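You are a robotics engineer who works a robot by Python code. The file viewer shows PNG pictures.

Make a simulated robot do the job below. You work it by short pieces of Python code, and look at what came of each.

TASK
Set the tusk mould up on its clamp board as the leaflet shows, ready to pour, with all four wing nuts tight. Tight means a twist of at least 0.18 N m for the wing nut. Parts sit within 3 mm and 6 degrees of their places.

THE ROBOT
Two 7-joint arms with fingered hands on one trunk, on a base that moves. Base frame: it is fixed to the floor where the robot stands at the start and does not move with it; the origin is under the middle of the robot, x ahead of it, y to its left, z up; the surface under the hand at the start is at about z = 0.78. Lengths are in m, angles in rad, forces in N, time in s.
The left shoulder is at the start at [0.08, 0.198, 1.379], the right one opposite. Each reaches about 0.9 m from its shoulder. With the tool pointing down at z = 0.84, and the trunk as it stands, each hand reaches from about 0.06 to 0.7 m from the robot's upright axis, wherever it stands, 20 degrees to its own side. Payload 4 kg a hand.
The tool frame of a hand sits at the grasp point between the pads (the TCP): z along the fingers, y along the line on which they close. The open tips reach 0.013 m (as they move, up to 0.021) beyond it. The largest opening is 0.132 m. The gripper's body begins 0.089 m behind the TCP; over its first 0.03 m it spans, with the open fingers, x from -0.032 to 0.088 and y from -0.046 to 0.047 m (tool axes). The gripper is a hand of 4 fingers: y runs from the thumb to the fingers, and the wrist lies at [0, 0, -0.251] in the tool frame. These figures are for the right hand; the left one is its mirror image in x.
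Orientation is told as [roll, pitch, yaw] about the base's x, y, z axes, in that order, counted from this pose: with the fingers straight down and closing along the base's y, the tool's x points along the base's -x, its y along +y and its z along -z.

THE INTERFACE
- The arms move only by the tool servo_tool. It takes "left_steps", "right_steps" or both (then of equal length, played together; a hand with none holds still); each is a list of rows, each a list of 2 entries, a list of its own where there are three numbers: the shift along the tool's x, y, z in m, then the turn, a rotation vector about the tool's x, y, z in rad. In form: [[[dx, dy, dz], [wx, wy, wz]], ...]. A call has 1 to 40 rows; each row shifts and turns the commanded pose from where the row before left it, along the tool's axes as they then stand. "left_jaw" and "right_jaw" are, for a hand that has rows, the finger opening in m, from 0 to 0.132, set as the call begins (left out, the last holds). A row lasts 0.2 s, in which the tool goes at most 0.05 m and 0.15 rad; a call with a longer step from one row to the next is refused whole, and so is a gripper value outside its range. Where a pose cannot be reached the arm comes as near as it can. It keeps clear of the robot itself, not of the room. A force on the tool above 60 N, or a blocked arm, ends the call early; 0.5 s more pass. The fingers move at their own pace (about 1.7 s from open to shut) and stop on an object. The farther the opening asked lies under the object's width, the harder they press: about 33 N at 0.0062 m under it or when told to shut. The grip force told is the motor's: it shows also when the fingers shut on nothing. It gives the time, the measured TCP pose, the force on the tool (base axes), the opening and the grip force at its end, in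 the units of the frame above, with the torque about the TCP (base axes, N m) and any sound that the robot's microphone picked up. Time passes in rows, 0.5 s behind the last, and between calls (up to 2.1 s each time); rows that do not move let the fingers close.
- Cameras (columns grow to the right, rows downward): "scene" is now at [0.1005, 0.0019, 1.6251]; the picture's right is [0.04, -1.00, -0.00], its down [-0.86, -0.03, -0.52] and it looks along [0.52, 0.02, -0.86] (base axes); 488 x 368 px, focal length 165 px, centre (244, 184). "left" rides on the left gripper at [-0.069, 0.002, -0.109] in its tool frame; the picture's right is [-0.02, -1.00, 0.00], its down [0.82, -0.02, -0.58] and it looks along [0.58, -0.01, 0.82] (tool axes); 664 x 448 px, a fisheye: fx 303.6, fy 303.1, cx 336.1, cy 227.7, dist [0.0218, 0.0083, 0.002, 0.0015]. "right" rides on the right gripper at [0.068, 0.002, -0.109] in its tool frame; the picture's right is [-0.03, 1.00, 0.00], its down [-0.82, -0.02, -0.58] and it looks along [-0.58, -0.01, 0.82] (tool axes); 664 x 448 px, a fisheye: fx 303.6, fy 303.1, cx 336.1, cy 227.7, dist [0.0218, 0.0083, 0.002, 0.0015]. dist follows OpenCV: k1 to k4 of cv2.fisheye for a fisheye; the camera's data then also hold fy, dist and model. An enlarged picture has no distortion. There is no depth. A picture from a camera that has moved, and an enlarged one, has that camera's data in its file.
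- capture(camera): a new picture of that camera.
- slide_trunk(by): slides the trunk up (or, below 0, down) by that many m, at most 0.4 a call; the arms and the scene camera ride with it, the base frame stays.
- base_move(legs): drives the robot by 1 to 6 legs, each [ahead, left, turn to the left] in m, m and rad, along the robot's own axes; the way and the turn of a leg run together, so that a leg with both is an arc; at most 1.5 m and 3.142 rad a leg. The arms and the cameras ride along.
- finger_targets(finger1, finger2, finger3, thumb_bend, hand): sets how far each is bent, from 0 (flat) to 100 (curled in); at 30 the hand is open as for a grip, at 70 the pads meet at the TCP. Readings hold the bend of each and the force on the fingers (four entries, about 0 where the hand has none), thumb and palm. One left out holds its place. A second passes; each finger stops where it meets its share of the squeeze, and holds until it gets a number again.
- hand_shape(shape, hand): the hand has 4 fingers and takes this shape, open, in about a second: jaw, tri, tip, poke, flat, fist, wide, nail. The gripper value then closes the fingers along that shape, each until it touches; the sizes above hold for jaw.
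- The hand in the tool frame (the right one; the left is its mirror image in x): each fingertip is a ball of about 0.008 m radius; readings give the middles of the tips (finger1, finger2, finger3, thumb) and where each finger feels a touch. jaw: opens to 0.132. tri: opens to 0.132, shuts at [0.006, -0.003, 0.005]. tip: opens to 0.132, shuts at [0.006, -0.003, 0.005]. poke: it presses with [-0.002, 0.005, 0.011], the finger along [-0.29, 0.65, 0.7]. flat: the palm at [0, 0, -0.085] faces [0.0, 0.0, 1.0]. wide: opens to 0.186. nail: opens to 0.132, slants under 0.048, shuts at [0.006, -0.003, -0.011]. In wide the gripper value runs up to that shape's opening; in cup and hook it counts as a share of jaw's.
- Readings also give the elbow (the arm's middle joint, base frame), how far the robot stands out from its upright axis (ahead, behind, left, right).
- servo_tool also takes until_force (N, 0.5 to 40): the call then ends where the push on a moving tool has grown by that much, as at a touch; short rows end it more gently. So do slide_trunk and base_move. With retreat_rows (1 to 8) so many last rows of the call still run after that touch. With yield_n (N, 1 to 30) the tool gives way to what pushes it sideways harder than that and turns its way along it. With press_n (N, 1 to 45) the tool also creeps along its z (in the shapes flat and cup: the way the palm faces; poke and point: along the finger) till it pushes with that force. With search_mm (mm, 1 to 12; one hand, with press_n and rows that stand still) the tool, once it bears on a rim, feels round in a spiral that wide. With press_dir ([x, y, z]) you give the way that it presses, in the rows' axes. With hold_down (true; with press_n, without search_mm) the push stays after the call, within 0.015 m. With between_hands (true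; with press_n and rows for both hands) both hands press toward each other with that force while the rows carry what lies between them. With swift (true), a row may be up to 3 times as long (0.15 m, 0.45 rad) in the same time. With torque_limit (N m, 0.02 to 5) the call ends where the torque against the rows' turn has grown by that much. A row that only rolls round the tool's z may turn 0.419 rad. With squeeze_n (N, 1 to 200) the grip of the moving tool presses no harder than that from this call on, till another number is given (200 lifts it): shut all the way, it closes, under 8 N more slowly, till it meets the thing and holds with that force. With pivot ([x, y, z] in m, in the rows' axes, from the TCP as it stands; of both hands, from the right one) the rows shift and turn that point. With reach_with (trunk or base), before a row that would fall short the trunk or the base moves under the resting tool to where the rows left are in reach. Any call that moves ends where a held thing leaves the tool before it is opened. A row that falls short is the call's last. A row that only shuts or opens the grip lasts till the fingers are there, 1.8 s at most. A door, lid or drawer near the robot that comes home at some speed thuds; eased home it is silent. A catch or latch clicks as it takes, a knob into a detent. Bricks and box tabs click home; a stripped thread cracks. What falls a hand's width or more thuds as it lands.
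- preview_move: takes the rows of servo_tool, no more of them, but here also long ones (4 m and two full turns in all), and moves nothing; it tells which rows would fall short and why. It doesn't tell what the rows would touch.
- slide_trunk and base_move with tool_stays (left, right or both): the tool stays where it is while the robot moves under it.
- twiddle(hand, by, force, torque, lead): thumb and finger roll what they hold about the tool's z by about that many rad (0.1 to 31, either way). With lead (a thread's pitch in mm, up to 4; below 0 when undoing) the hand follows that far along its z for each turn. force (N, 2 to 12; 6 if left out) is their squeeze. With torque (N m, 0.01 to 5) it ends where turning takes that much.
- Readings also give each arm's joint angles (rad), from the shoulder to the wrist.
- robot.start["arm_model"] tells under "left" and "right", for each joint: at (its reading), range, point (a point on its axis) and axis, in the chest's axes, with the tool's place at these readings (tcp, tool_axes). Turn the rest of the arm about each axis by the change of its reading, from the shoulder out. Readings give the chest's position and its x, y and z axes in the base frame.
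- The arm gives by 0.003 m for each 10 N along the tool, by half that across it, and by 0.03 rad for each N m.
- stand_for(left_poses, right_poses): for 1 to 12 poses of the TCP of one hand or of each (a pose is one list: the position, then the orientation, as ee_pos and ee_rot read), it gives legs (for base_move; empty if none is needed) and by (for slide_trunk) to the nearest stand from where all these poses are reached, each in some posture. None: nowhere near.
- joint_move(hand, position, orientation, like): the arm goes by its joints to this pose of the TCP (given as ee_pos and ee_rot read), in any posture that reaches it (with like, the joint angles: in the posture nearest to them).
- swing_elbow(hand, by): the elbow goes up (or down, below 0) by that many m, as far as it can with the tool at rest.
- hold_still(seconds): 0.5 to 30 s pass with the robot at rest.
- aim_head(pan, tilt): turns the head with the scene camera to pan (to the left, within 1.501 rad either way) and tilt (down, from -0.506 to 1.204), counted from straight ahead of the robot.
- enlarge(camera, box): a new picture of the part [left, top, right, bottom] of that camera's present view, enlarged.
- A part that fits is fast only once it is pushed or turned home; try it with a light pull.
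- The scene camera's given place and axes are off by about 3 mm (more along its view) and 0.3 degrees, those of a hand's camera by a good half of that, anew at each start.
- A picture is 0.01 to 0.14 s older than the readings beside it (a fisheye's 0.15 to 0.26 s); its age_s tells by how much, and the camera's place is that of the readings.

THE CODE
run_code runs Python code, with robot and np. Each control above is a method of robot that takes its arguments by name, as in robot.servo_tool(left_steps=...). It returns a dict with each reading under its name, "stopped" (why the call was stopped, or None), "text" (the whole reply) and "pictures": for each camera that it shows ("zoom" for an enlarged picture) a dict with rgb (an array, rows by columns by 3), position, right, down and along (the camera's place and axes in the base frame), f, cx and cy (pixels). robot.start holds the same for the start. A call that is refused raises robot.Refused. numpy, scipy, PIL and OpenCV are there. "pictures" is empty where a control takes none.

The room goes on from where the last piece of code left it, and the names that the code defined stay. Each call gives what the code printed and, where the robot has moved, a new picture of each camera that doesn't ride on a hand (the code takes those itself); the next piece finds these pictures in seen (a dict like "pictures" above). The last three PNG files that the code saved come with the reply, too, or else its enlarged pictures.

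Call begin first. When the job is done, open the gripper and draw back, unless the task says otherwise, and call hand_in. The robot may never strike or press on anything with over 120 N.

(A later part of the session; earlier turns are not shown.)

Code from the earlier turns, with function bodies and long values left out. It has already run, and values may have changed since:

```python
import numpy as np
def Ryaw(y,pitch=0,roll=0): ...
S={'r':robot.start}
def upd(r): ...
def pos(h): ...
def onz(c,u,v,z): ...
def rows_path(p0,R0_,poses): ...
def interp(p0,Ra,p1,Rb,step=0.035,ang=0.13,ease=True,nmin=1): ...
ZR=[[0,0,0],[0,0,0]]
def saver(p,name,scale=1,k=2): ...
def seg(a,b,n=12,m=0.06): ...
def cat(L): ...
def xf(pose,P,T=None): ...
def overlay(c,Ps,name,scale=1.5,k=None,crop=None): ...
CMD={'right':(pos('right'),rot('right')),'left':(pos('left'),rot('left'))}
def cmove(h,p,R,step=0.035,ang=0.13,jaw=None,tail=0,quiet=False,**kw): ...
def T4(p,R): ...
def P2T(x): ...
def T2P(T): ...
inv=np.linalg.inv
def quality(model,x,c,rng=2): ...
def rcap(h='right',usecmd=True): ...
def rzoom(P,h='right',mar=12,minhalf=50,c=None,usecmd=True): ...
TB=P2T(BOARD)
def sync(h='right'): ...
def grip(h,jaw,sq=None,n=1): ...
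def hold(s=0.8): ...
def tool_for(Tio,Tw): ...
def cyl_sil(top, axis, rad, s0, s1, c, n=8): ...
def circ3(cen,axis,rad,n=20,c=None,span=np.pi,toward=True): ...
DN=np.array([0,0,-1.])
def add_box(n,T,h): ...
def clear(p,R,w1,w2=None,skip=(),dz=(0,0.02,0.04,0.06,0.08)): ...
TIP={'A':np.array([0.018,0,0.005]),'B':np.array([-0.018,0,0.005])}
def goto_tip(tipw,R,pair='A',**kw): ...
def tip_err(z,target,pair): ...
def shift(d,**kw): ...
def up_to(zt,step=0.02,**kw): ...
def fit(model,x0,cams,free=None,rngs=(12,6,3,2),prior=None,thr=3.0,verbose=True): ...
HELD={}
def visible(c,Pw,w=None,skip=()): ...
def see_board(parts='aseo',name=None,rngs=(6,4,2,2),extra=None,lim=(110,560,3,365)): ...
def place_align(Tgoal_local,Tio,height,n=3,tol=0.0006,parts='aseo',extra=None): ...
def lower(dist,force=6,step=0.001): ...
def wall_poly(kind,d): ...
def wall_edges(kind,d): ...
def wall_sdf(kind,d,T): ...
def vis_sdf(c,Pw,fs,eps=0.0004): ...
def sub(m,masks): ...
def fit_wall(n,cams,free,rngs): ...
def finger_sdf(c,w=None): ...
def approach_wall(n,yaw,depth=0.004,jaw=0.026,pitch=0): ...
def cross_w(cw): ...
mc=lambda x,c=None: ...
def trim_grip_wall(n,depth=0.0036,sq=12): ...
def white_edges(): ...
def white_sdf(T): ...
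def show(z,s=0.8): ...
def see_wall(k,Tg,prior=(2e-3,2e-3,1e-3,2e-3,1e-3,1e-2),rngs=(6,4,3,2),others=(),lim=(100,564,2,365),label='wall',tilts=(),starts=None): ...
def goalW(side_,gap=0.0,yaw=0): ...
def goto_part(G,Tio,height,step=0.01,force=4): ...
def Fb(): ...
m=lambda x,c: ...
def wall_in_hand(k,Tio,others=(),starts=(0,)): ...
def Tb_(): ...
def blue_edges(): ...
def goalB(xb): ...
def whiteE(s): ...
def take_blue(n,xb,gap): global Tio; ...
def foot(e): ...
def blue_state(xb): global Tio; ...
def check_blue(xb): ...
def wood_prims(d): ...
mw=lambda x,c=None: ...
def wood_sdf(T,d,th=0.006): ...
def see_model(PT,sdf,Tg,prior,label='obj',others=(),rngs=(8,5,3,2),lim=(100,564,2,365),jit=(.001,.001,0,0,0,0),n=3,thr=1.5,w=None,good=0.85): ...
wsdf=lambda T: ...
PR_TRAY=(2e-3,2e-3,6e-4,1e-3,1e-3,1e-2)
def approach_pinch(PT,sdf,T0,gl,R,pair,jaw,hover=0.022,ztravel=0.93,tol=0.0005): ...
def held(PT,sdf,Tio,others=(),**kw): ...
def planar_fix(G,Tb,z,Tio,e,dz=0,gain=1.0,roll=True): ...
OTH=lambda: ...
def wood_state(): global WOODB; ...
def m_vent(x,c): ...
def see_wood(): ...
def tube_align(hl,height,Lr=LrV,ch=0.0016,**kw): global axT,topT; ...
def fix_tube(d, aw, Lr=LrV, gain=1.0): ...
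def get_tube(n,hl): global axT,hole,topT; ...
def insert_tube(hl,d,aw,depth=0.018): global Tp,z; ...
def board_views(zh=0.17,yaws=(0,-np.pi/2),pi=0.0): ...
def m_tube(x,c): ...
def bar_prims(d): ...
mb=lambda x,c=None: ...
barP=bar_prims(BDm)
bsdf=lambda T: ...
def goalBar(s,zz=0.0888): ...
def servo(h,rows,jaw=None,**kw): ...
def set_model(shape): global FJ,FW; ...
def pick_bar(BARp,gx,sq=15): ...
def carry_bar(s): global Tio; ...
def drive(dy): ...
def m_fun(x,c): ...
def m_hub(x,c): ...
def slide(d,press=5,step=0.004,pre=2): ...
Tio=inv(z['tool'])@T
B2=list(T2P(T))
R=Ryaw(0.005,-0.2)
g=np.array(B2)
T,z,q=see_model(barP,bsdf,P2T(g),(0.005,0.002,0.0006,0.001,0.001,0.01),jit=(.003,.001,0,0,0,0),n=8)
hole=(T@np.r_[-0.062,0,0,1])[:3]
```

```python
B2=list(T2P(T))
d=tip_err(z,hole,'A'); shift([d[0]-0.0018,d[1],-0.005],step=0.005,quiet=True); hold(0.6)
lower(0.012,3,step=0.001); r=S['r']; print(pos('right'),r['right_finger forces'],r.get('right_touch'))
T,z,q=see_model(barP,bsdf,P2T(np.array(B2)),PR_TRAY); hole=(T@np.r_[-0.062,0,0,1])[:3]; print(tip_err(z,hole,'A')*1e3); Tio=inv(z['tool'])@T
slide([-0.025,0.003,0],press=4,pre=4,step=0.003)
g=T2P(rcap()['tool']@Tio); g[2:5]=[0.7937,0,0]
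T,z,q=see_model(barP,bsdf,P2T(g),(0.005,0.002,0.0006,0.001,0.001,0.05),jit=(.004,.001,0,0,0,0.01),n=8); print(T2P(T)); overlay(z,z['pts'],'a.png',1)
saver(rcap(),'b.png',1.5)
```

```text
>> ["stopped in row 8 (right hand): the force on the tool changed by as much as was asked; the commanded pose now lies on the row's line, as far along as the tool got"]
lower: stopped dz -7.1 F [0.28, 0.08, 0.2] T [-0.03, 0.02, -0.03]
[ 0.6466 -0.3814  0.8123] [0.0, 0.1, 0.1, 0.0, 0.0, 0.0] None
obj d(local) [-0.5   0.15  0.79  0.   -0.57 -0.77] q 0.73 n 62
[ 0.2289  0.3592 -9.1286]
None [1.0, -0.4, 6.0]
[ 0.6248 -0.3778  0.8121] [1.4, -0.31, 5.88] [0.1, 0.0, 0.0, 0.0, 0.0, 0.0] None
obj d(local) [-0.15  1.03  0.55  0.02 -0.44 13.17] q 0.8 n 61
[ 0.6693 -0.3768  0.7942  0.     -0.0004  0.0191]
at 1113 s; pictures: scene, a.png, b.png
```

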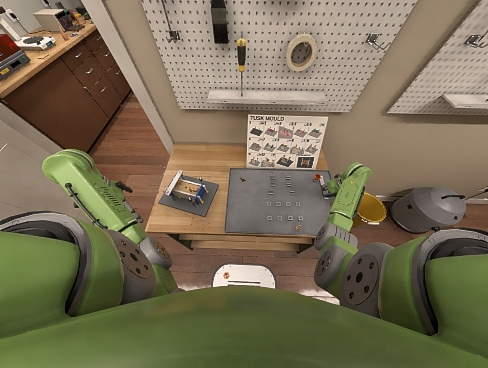

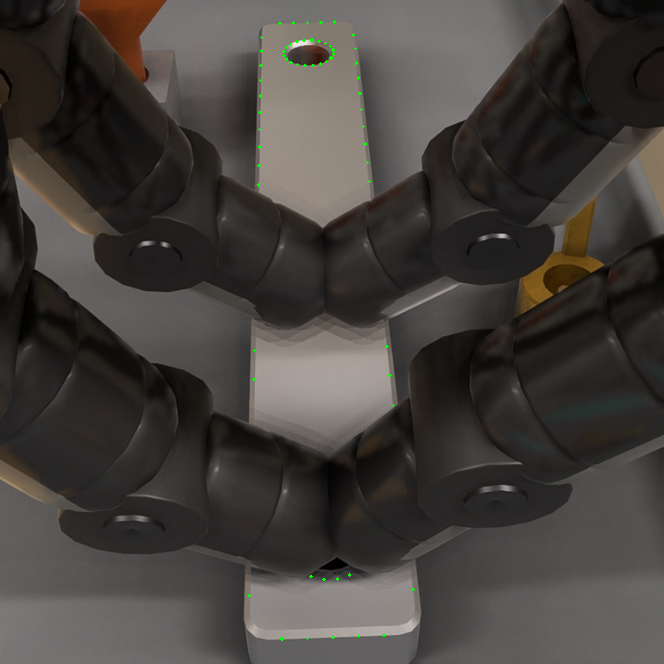

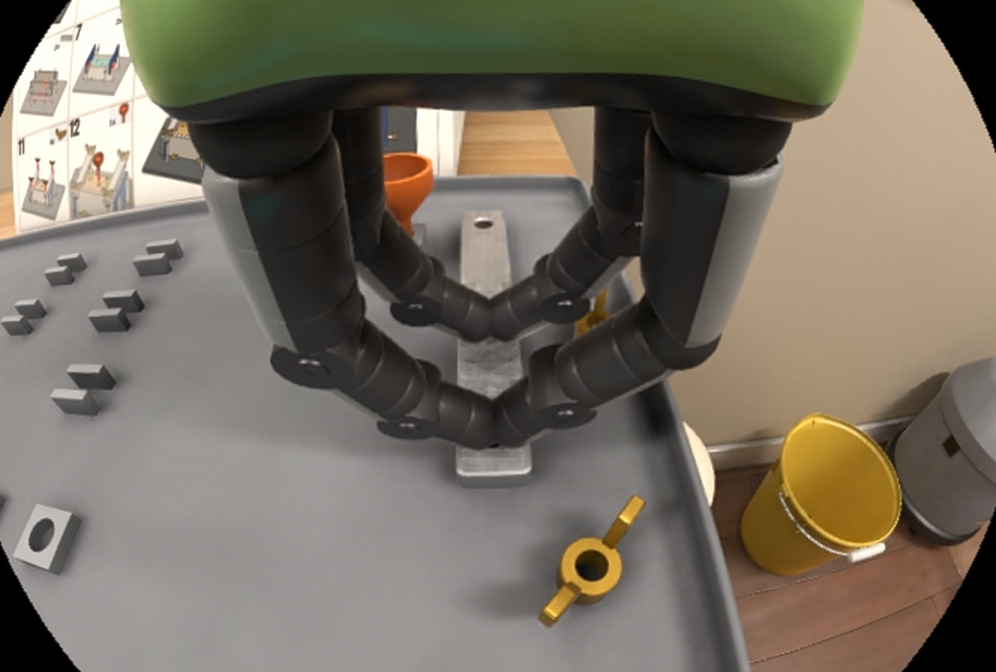

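```python
def refit_bar():
    global T,z,Tio
    g=T2P(rcap()['tool']@Tio); g[2:5]=[0.7937,0,0]
    T,z,q=see_model(barP,bsdf,P2T(g),(0.005,0.002,0.0006,0.001,0.001,0.08),jit=(.002,.002,0,0,0,0.03),n=10); print(T2P(T)); Tio=inv(z['tool'])@T; return q
Tio=inv(z['tool'])@T
slide([-0.05,0.005,0],press=4,pre=1,step=0.003); q=refit_bar(); overlay(z,z['pts'],'a.png',1)
if q>0.6:
    slide([-0.06,0.035,0],press=4,pre=1,step=0.003); q=refit_bar(); overlay(z,z['pts'],'a.png',1)
saver(rcap(),'b.png',1.5)
```

```text
None [1.9, -0.3, 5.4]
[ 0.573  -0.3742  0.8119] [1.17, -0.07, 5.74] [0.0, 0.0, 0.1, 0.0, 0.0, 0.0] None
obj d(local) [ 1.66 -0.18  0.1   0.03 -0.03 57.65] q 0.28 n 61
[ 0.6204 -0.3727  0.7938  0.     -0.      0.0761]
at 1117 s; pictures: scene, a.png, b.png
```

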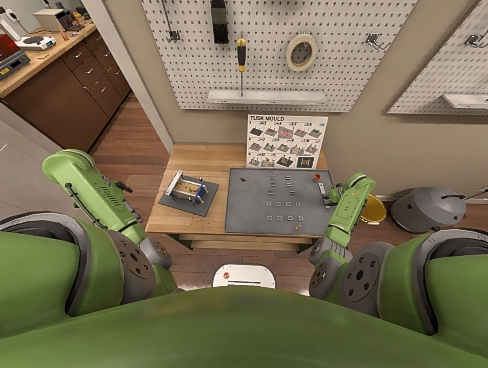

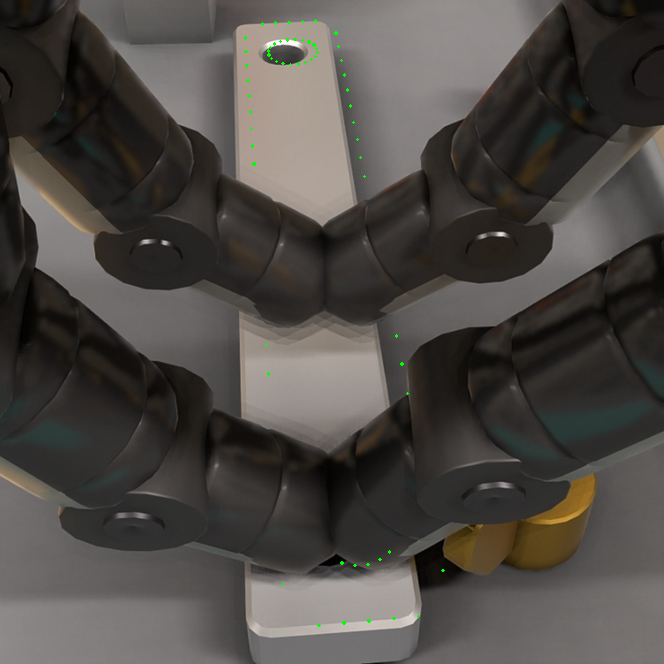

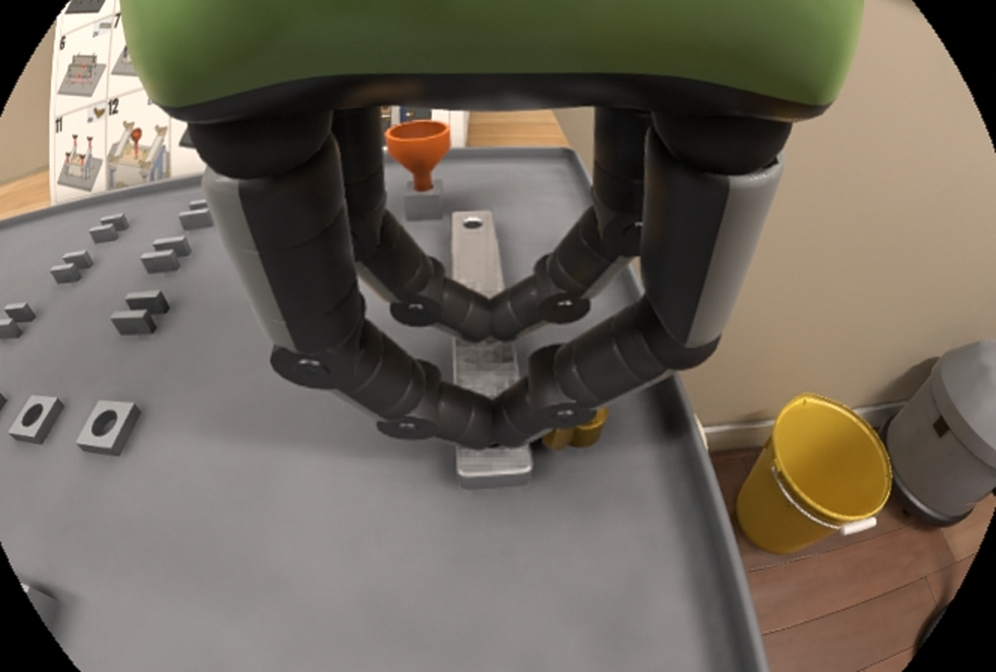

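```python
slide([-0.025,0.012,0],press=4,pre=1,step=0.003)
slide([-0.025,0.025,0],press=4,pre=1,step=0.003)
shift([0,0,0.05],step=0.01,quiet=True); hold(0.7)
c=rcap(); saver(c,'b.png',1.5)
```

```text
None [1.7, -0.2, 5.5]
[ 0.5483 -0.3615  0.8121] [1.43, -0.24, 6.12] [0.0, 0.0, 0.0, 0.1, 0.0, 0.1] None
None [0.8, -1.1, 5.8]
[ 0.5239 -0.3364  0.8117] [0.74, -2.08, 6.16] [0.1, 0.1, 0.1, 0.0, 0.0, 0.0] None
at 1127 s; pictures: scene, b.png
```

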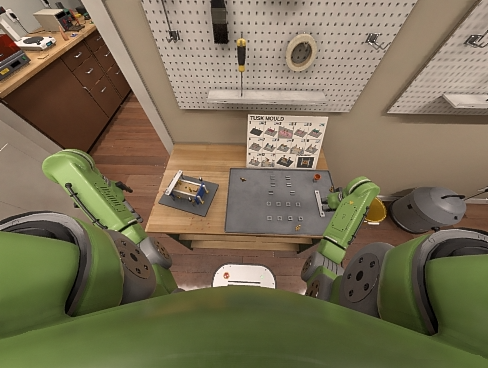

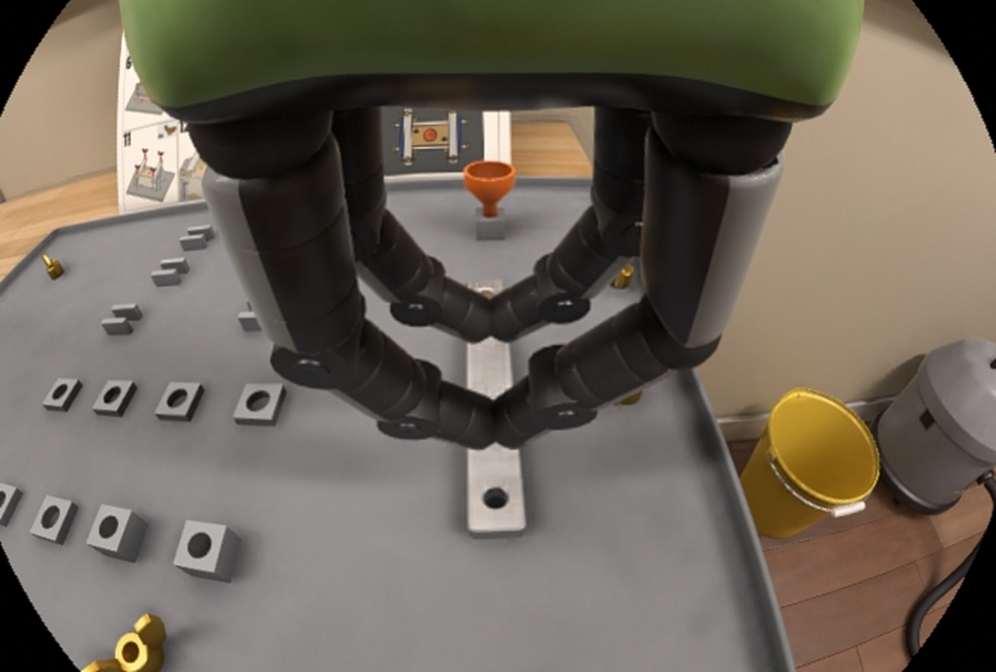

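```python
up_to(0.89)
upd(robot.hand_shape(shape='nail',hand='right')); set_model('nail'); hold(0.6); sync()
cmove('right',[0.555,-0.337,0.87],Ryaw(0.0),jaw=0.07,quiet=True); hold(0.8)
g=np.array([0.507+0.062,-0.336,0.7937,0,0,0.02])
T,z,q=see_model(barP,bsdf,P2T(g),(0.005,0.004,0.0006,0.001,0.001,0.08),jit=(.002,.002,0,0,0,0.03),n=12,rngs=(14,8,5,3,2)); print(T2P(T)); overlay(z,z['pts'],'a.png',1)
```

```text
obj d(local) [ 0.74 -0.08  0.15  0.   -0.09  4.17] q 0.97 n 98
[ 0.5697 -0.3361  0.7939  0.     -0.0001  0.0242]
at 1131 s; pictures: scene, a.png
```

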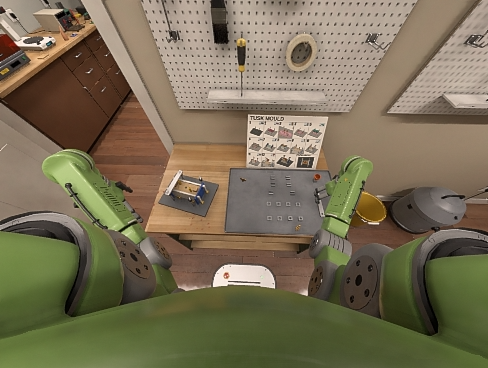

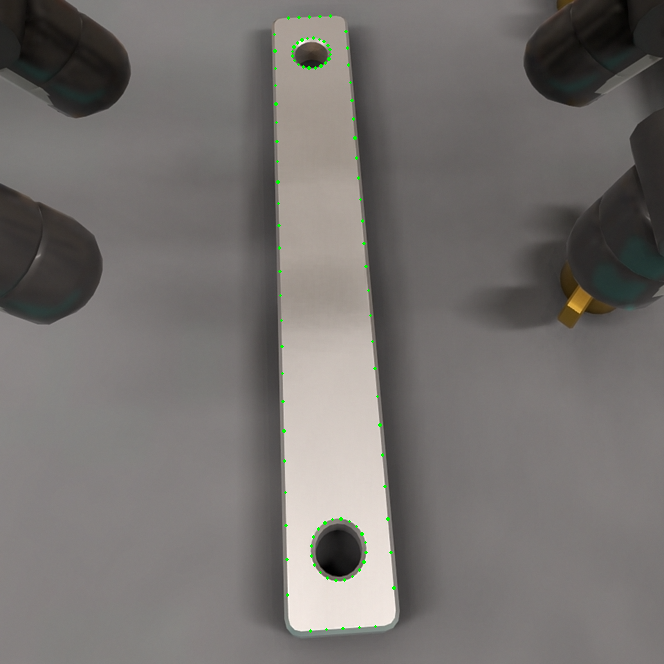

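```python
B2=T2P(T); B2[2:5]=[0.7937,0,0]
Rb=Ryaw(B2[5]); pw=(P2T(B2)@np.r_[-0.0124,0,0.003-0.005,1])[:3]-Rb@TIP['N']
print('tray',clear(pw,Rb,0.034))
Tio_g=inv(T4(pw,Rb))@P2T(B2); p,R=tool_for(Tio_g,TB@goalBar(-1)); print('board',clear(p,R,0.030),clear(p,R,0.020))
Tio,z=pick_bar(B2,-0.0124); overlay(z,z['pts'],'a.png',1)
```

```text
tray (np.float64(-4.7), 'nutB', 'B1')
board (np.float64(4.6), 'ventR', 'B2') (np.float64(3.6), 'wood', 'B2')
obj d(local) [-0.34  0.7   0.65  0.01 -0.31 -1.73] q 0.74 n 98
  left [ -1.24   1.26 -19.42]
obj d(local) [-0.1   0.76  0.27  0.01 -0.24 -0.74] q 0.81 n 98
  left [ 0.91 -0.38  0.14]
obj d(local) [ 0.16  0.23  0.02 -0.   -0.19 -0.43] q 0.83 n 98
  left [ 0.1  -0.41 -0.23]
  >> ["stopped in row 7 (right hand): the force on the tool changed by as much as was asked; the commanded pose now lies on the row's line, as far along as the tool got"]
lower: stopped dz -4.8 F [-0.26, -0.33, 0.3] T [0.04, -0.01, 0.03]
[0.3, 0.2, 0.3, 0.0, 0.1, 0.0] [[0.0199, 0.0201, -0.0036], [-0.0174, 0.0208, -0.0041], None, None]
[-0.34, -0.24, 3.36] [1.3, 0.5, 0.4, 0.0, 0.8, 0.0]
obj d(local) [ 0.88  0.65 -1.01  0.    0.17 -0.62] q 0.84 n 98
before [11.9  0.  12.7  1.6  1.5  4.5]
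right t 1144.6 p [ 0.559  -0.3351  0.7814] rpy [-0.001 -0.002  0.019] F [0.5, -0.6, 2.4] T [0.03, 0.0, 0.02] w 0.02 g 13.2 stop None
  fingers [2.0, 1.9, 1.2, 0.0, 2.1, 0.0] [[0.0178, 0.0169, -0.0113], [-0.0173, 0.0183, -0.0106], [-0.0175, -0.0184, -0.011], [0.0196, -0.0185, -0.0107]] [[0.0187, 0.012, -0.0085], [-0.0179, 0.0126, -0.0075], [-0.0184, -0.0122, -0.0096], [0.0186, -0.0144, -0.008]]
[0.39, -0.21, 1.42]
held d(local) [ 0.05 -0.27  1.58  0.25  2.44  9.54] q 0.88 n 90
  in hand [12.  -0.3 14.3  1.9  4.  14.1]
[0.21, 0.03, -1.17] [11.7, 11.7, 12.7, 0.1, 10.4, 0.0] [[0.0174, 0.0104, -0.0113], [-0.0192, 0.0114, -0.0108], [-0.0172, -0.0112, -0.0121], [0.019, -0.0119, -0.0121]] [[0.0182, 0.0154, -0.0119], [-0.0182, 0.0155, -0.0122], [-0.0181, -0.0168, -0.0117], [0.0197, -0.0175, -0.0115]]
held d(local) [-0.   -0.01 -0.11  4.35  4.52 -0.85] q 0.86 n 91
  in hand [12.  -0.3 14.1  6.2  8.5 13.2]
at 1148 s; pictures: scene, a.png
```

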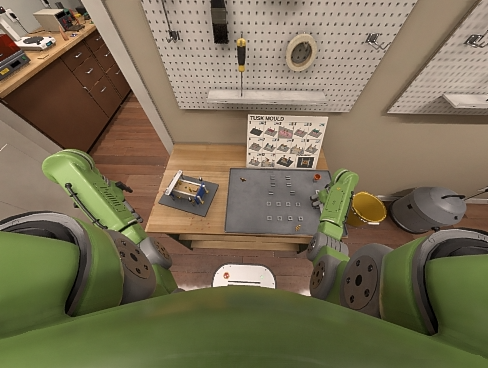

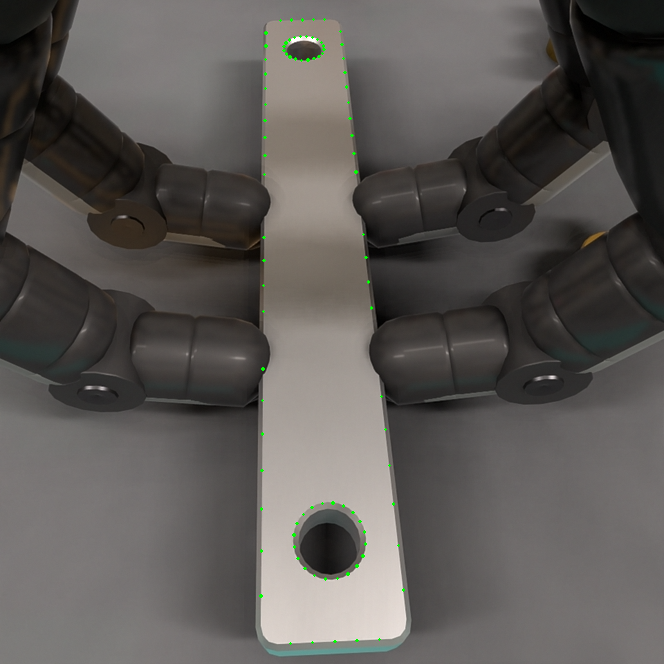

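```python
up_to(0.83,step=0.008); hold(0.5); Tio,z=held(barP,bsdf,Tio)
up_to(0.94,step=0.012); hold(0.5); Tio,z=held(barP,bsdf,Tio)
saver(rcap(),'b.png',1.5)
drive(0.275-0.054+0.054) if False else None
```

```text
held d(local) [ 0.01  0.03 -0.06  0.36  0.    0.43] q 0.95 n 91
  in hand [12.  -0.2 14.1  6.6  8.5 13.7]
held d(local) [-0.06  0.02 -0.    4.97 -3.8   0.52] q 0.88 n 90
  in hand [11.9 -0.2 14.1 11.6  4.7 14.2]
at 1153 s; pictures: scene, b.png
```

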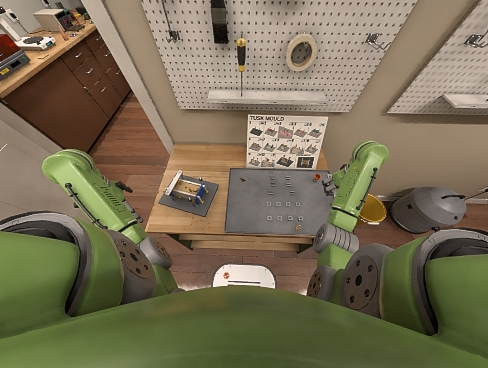

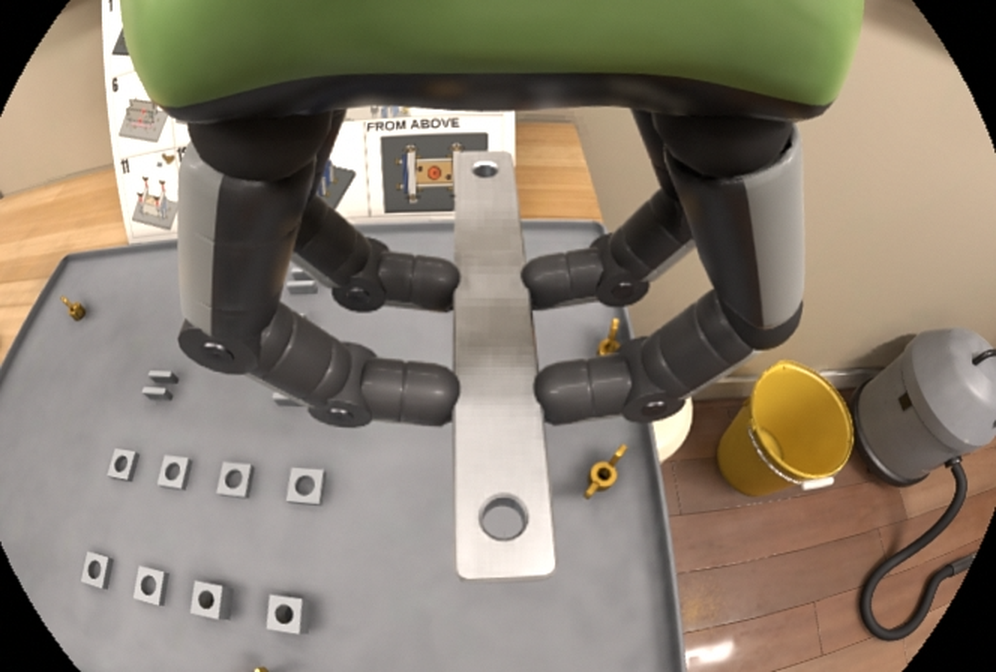

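```python
drive(0.275); Tio,z=held(barP,bsdf,Tio)
z,z2,e=carry_bar(-1); overlay(z,z['pts'],'a.png',1); saver(rcap(),'b.png',1.5)
```

```text
base [0.0958, 0.2754, 0.0] right [ 0.5662 -0.1136  0.9408] left [0.4267 0.7236 1.0087]
held d(local) [-0.   -0.02 -0.01 -0.19 -0.03 -0.26] q 0.81 n 90
  in hand [11.9 -0.2 14.1 11.4  4.7 13.9]
held d(local) [-0.   -0.   -0.    0.19  0.   -0.04] q 0.8 n 90
  in hand [11.9 -0.2 14.1 11.6  4.7 13.9]
held d(local) [  0.05   0.07   0.16  -6.41 -11.73   5.66] q 0.84 n 90
  in hand [12.  -0.2 14.2  5.2 -7.1 19.4]
held d(local) [ 0.18  0.06  0.1  -1.92  1.81  4.2 ] q 0.83 n 90
  in hand [12.2 -0.1 14.3  3.2 -5.4 23.6]
board d [-0.12 -0.09 -0.5  -0.01 -0.01 -0.27] q 0.92 n 83
  part vs goal [ 0.22  1.95 26.45 -1.9   0.06  3.3 ]
board d [-0.42  0.23  0.26  0.02  0.    0.1 ] q 0.96 n 85
  part vs goal [-0.22  0.56 25.77 -1.36  1.35  3.65]
board d [ 0.1   0.02  0.38  0.02  0.01 -0.28] q 0.94 n 85
  part vs goal [-0.34  0.49 24.83 -1.25  1.06  3.38]
board d [-0.5   0.93 -0.09  0.01 -0.01 -0.12] q 0.96 n 85
  part vs goal [ 0.13 -0.71 25.64 -0.66  1.08  3.46]
board d [-0.27  0.42 -0.23  0.01 -0.    0.27] q 0.96 n 85
  part vs goal [ 0.07  0.29 24.69 -2.95  3.37 -4.76]
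at 1170 s; pictures: scene, a.png, b.png
```

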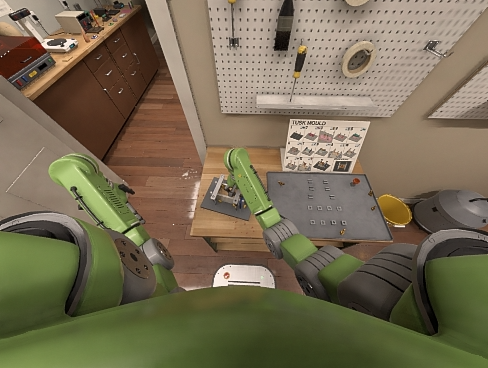

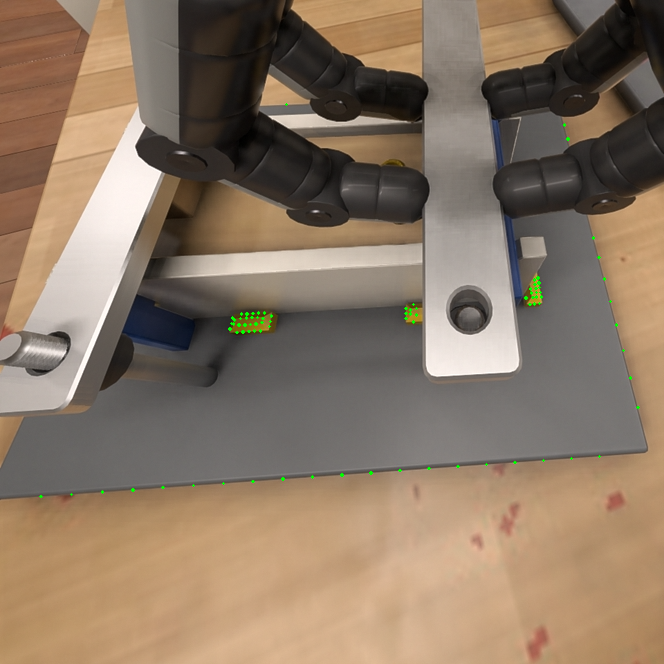

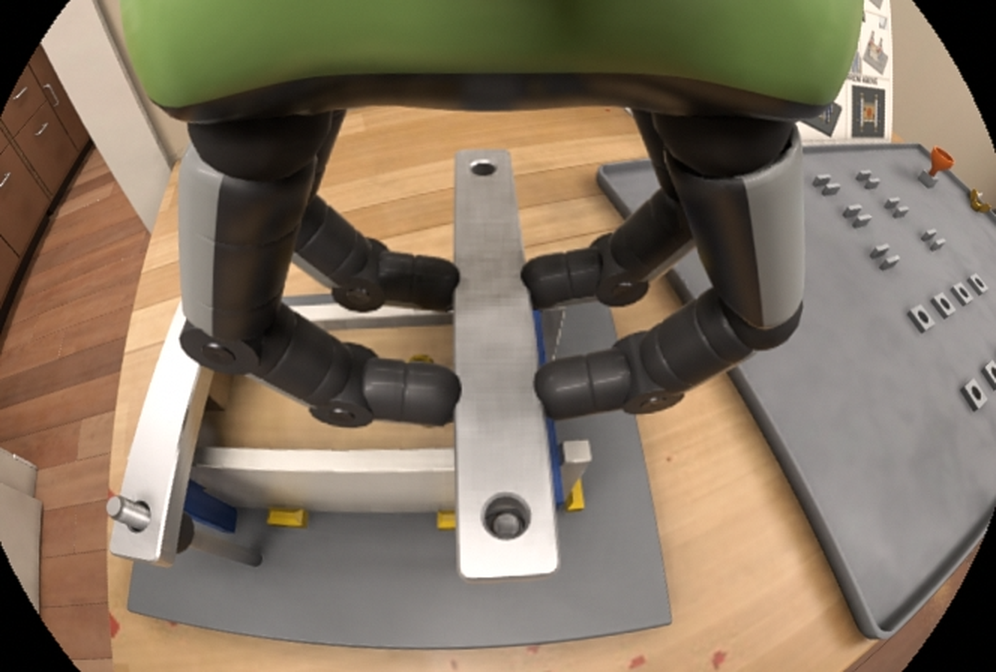

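```python
Tio,z2=held(barP,bsdf,Tio)
lower(0.028,4,step=0.0015)
Tio,z2=held(barP,bsdf,Tio)
Tb,z,e=place_align(goalBar(-1),Tio,0,n=0); overlay(z,z['pts'],'a.png',1); saver(rcap(),'b.png',1.5)
```

```text
held d(local) [ 0.04 -0.04 -0.03 -0.14  0.96  0.51] q 0.81 n 90
  in hand [12.2 -0.2 14.3  3.1 -4.4 24.1]
  >> ["stopped in row 19 (right hand): the force on the tool changed by as much as was asked; the commanded pose now lies on the row's line, as far along as the tool got"]
lower: stopped dz -25.4 F [0.45, -0.01, 0.19] T [-0.05, -0.06, -0.01]
held d(local) [-0.18 -0.08 -0.07  1.23 -3.96 -6.02] q 0.68 n 90
  in hand [12.  -0.2 14.2  4.3 -8.3 18.1]
board d [ 0.23  0.4  -0.38  0.08  0.06  0.13] q 0.9 n 128
  part vs goal [  0.3   -0.2    0.08  -2.83  -1.02 -11.05]
at 1175 s; pictures: scene, a.png, b.png
```

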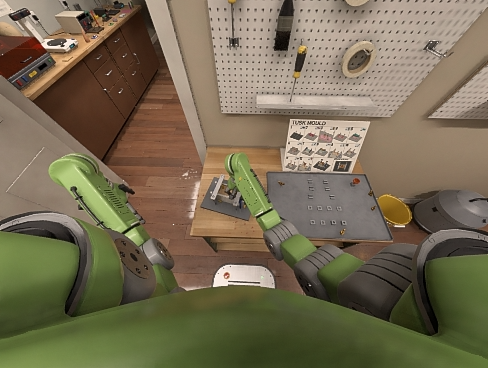

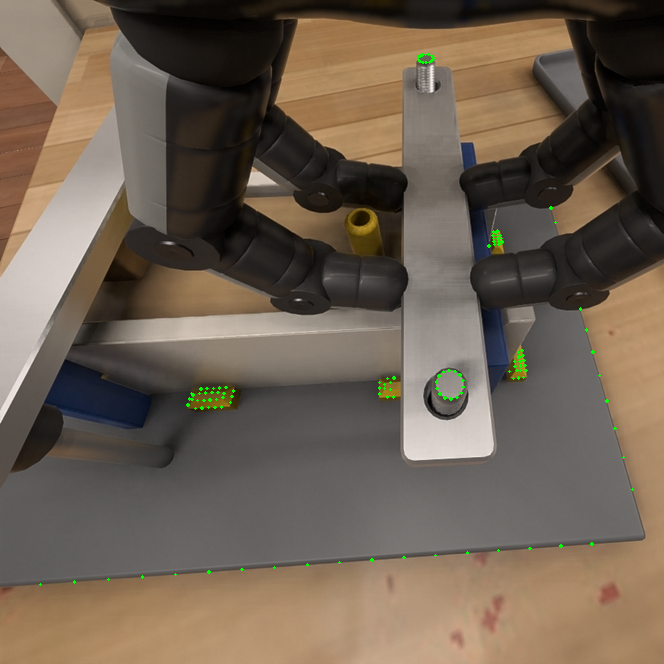

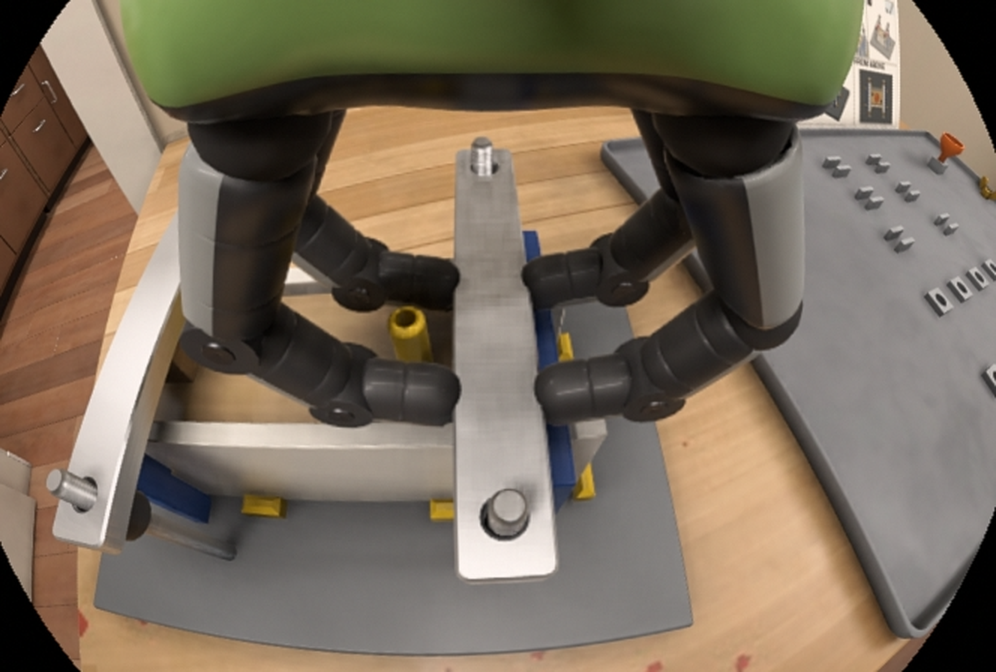

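```python
grip('right',0.030); hold(0.4)
shift([0,0,0.03],step=0.004,until_force=5,quiet=True); hold(0.4); shift([0,0,0.04],step=0.015,quiet=True); HELD.clear()
add_box('barR',TB@goalBar(-1)@T4([0,0,-.005],np.eye(3)),[.076,.011,.005])
grip('right',0.09); hold(0.5)
Tb,z=see_board(); T,z,q=see_model(barP,bsdf,Tb@goalBar(-1),(0.002,0.002,0.001,0.01,0.01,0.02)); overlay(z,z['pts'],'a.png',1); saver(rcap(),'b.png',1.5)
```

```text
right t 1176.6 p [0.5739 0.3181 0.8707] rpy [-0.008  0.007 -0.276] F [0.4, -0.2, 0.1] T [0.03, 0.03, 0.01] w 0.0295 g 0.1 stop None
  fingers [0.0, 0.0, 0.0, 0.1, 0.0, 0.0] [[0.0182, 0.0233, -0.0109], [-0.0183, 0.0232, -0.0113], [-0.0178, -0.0228, -0.0114], [0.0187, -0.0227, -0.0108]] None
Traceback (most recent call last):
  File "code145", line 1, in <module>
    grip('right',0.030); hold(0.4)
                         ~~~~^^^^^
  File "code27", line 14, in hold
    r=upd(robot.hold_still(seconds=s)); sounds(r); return r
          ~~~~~~~~~~~~~~~~^^^^^^^^^^^
Refused: 0.4 is not a number from 0.5 to 30
at 1177 s; pictures: scene
```

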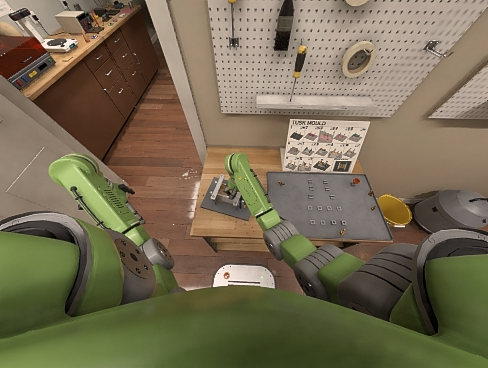

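```python
shift([0,0,0.03],step=0.004,until_force=5,quiet=True); hold(0.5); shift([0,0,0.04],step=0.015,quiet=True); HELD.clear()
add_box('barR',TB@goalBar(-1)@T4([0,0,-.005],np.eye(3)),[.076,.011,.005])
grip('right',0.09); hold(0.5)
Tb,z=see_board(); T,z,q=see_model(barP,bsdf,Tb@goalBar(-1),(0.002,0.002,0.001,0.01,0.01,0.02)); overlay(z,z['pts'],'a.png',1); saver(rcap(),'b.png',1.5)
```

```text
right t 1182.0 p [0.5728 0.3175 0.9415] rpy [-0.007  0.006 -0.278] F [0.3, 0.6, 0.1] T [0.01, 0.0, 0.02] w 0.0884 g 0.1 stop None
  fingers [0.0, 0.0, 0.1, 0.0, 0.0, 0.0] [[0.0179, 0.0534, 0.0066], [-0.0185, 0.0526, 0.0053], [-0.0182, -0.0533, 0.0064], [0.0182, -0.0522, 0.0059]] None
board d [-0.06  0.29  0.45 -0.05  0.08  0.72] q 0.91 n 188
obj d(local) [ 0.12  0.33  0.49  0.41 -2.22 -9.5 ] q 0.71 n 98
at 1183 s; pictures: scene, a.png, b.png
```

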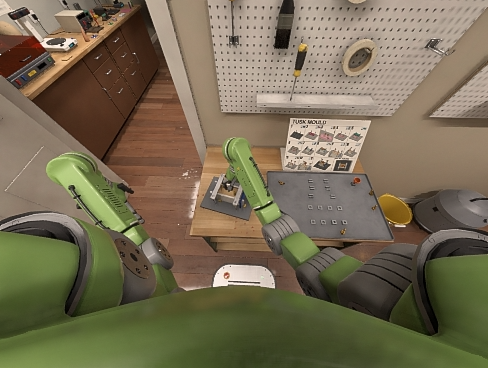

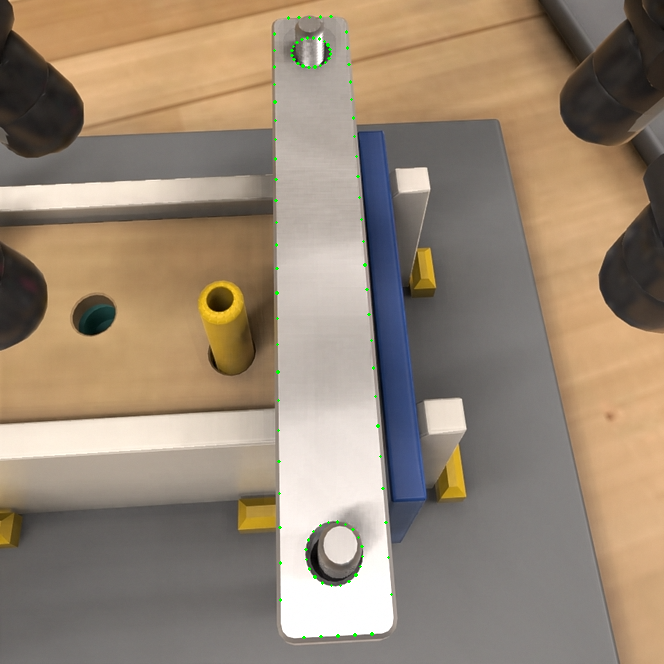

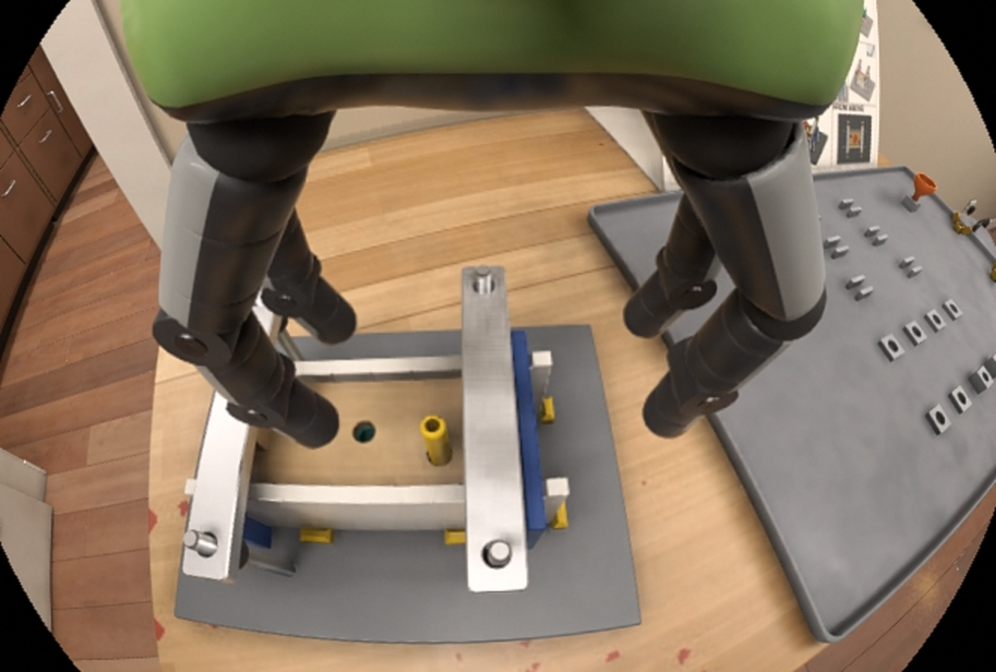

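```python
up_to(0.96)
upd(robot.hand_shape(shape='jaw',hand='right')); set_model('jaw'); hold(0.6); sync()
print(robot.start['arm_model']['right'] if 'right' in robot.start['arm_model'] else robot.start['arm_model'])
cmove('right',[0.66,0.08,0.96],Ryaw(0.0),jaw=0.09,quiet=True)
cmove('right',[0.68,0.08,0.85],Ryaw(0.0),step=0.02,quiet=True); hold(0.8)
c=rcap(); saver(c,'b.png',1.5); z1=rzoom(np.array([[0.69,0.08,0.795]]),minhalf=70); saver(z1,'a.png')
```

```text
{'at': [0.32289, -0.20455, 1.36293, 0.90373, 1.84708, 2.86059, -0.04677], 'range': [[-1.8675, 1.8675], [-1.15192, 2.16421], [-0.45379, 1.65806], [0.03491, 2.56563], [-2.86234, 2.86234], [-2.86234, 2.86234], [-3.00197, 3.00197]], 'point': [[0.0777, -0.1968, 0.1004], [0.0778, -0.1969, 0.0004], [0.0457, -0.1861, -0.1641], [0.2054, -0.2395, -0.1982], [0.3031, -0.2722, -0.1837], [0.4765, -0.3302, -0.0856], [0.4767, -0.3303, -0.1556]], 'axis': [[0.0016, -0.0005, -1.0], [-0.3173, -0.9483, 0.0], [-0.3173, -0.9483, 0.0], [-0.3173, -0.9483, 0.0], [0.8354, -0.2796, 0.4732], [0.8666, -0.0409, -0.4973], [0.0033, -0.0004, -1.0]], 'slides': [False, False, False, False, False, False, False], 'tcp': [0.4773, -0.3303, -0.3369], 'tool_axes': [[-1.0, 0.0002, -0.0033], [0.0002, 1.0, -0.0004], [0.0033, -0.0004, -1.0]]}
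at 1189 s; pictures: scene, b.png, a.png
```

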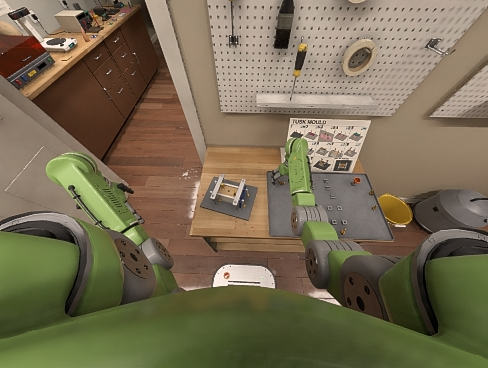

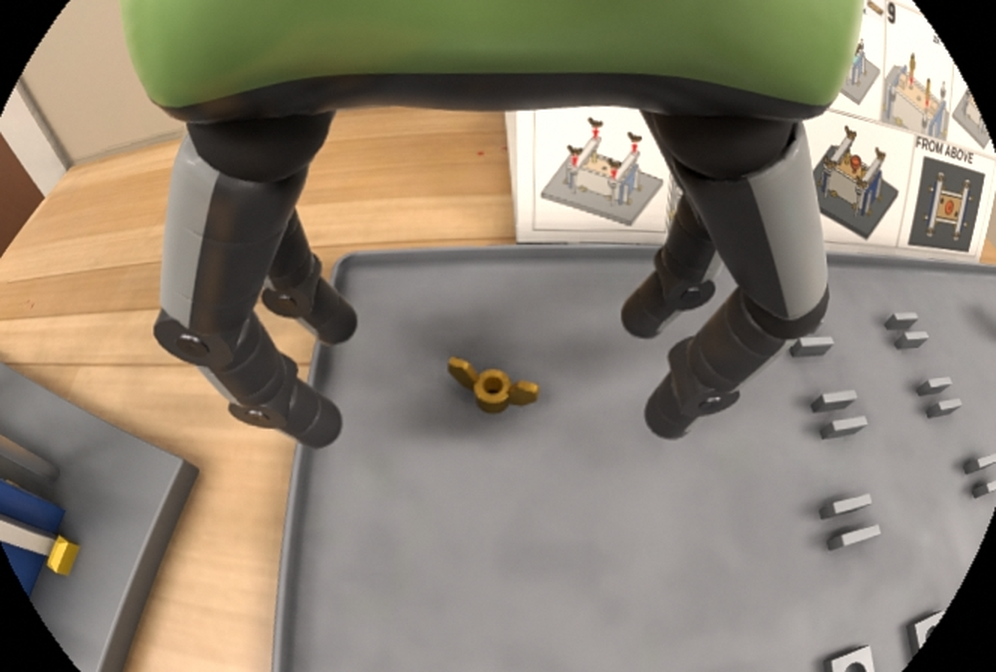

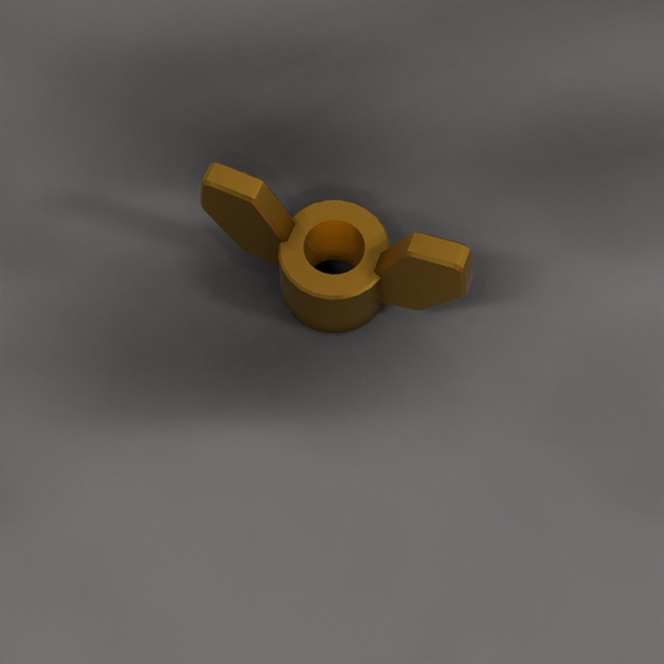

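```python
from matplotlib.path import Path as _P
```

```text
Traceback (most recent call last):
  File "code148", line 1, in <module>
    from matplotlib.path import Path as _P
ModuleNotFoundError: No module named 'matplotlib'
at 1189 s; pictures: none, as the robot has not moved
```

```python
def sd_poly(Q,V):
    A=V; B=np.roll(V,-1,0); E=B-A; W=Q[:,None]-A[None]; t=np.clip((W*E).sum(2)/(E*E).sum(1),0,1); d=np.linalg.norm(W-t[...,None]*E,axis=2).min(1)
    cr=E[None,:,0]*W[...,1]-E[None,:,1]*W[...,0]; ins=(cr<=0).all(1)|(cr>=0).all(1); return np.where(ins,-d,d)
NV=np.array([(7,0),(11.3,9.5),(18.3,10.3),(19.5,2.5),(13.7,-6.5),(7,-8.2)])*1e-3; NT=0.002
def nsdf(T,shrink=0.0003):
    def f(P):
        Q=(P-T[:3,3])@T[:3,:3]; r=np.hypot(Q[:,0],Q[:,1])
        hub=np.maximum(np.maximum(r-0.008,0.0043-r),np.abs(Q[:,2]+0.006)-0.006)
        w=np.maximum(sd_poly(np.c_[np.abs(Q[:,0]),Q[:,2]],NV),np.abs(Q[:,1])-NT)
        return np.minimum(hub,w)+shrink
    return f
def nut_prims(cl,V=None,t=None,hubsil=True):
    # cl: camera position in the nut frame; outline edges of the wings, hub circles, hub outline
    V=NV if V is None else V; t=NT if t is None else t; cc={'position':cl}; o=np.zeros(3)
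    L=[circ3(o,DN,0.0077,24,cc),circ3(o,DN,0.0043,20,cc)]
    if hubsil: L+=[cyl_sil(o,DN,0.008,0.001,0.011,cc,6),circ3(np.array([0,0,-0.0117]),DN,0.0079,8,cc,span=1.1)]
    for sx in(-1,1):
        for i in range(5):
            a,b=V[i],V[i+1]; e=NV[i+1]-NV[i]; n=np.array([-e[1]*sx,0,e[0]]); m=np.array([sx*(NV[i,0]+NV[i+1,0])/2,0,(NV[i,1]+NV[i+1,1])/2])
            front=n@(cl-m)>0
            for sy in(-1,1):
                if front!=(sy*cl[1]-NT>0): L.append(seg([sx*a[0],sy*t,a[1]],[sx*b[0],sy*t,b[1]],5,0.15))
        for i in (1,2,3,4):
            fr=[]
            for j in(i-1,i):
                e=NV[j+1]-NV[j]; fr.append(np.array([-e[1]*sx,0,e[0]])@(cl-np.array([sx*NV[i,0],0,NV[i,1]]))>0)
            if fr[0]!=fr[1]: L.append(seg([sx*V[i,0],-t,V[i,1]],[sx*V[i,0],t,V[i,1]],3,0.25))
    return cat(L)
def nutP(T,c=None):
    c=c or rcap(); return nut_prims((inv(T)@np.r_[c['position'],1])[:3])
def pz(z,u,v,h): return onz(z,663-u,663-v,h)
h0=pz(z1,334,246,0.796); a=pz(z1,212,168,0.806); b=pz(z1,467,255,0.806); print(h0,a,b,np.linalg.norm(a-b))
ND=np.r_[h0,0,0,np.arctan2(*(a-b)[1::-1])]
cl=(inv(P2T(ND))@np.r_[z1['position'],1])[:3]; P,Tn=nut_prims(cl); ok=vis_sdf(z1,xf(ND,P),[nsdf(P2T(ND))])
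def mfull(x,c=None):
    P,Tn=nut_prims(cl,x[6:18].reshape(6,2),x[18]); return xf(x[:6],P[ok],Tn[ok])
x=fit(mfull,np.r_[ND,NV.ravel(),NT],[z1],free=[0,1,2,5]+list(range(6,18)),rngs=(10,6,3,2),prior=[.003,.003,.0005,1,1,.1]+[.001]*12+[.0003],thr=1.5)
print(x[:6],x[6:18].reshape(6,2)*1e3,quality(mfull,x,z1))
im=overlay(z1,mfull(x)[0],None,2); im.crop((300,200,1050,780)).save('a.png')
```

```text
[0.7003 0.0795 0.796 ] [0.7074 0.0961 0.806 ] [0.6931 0.0621 0.806 ] 0.03691747400920282
fit n 104 of 113 med px 0.23 x [ 0.7004  0.0796  0.7957  0.      0.      1.1783  0.0068  0.0001  0.011   0.0081  0.0189  0.0091  0.0195  0.0024  0.0137 -0.0065  0.007  -0.0082  0.002 ]
[0.7004 0.0796 0.7957 0.     0.     1.1783] [[ 6.8353  0.0844]
 [10.968   8.1381]
 [18.929   9.0918]
 [19.5467  2.3732]
 [13.6624 -6.5074]
 [ 6.9908 -8.1618]] 0.8407079646017699
at 1189 s; pictures: a.png
```

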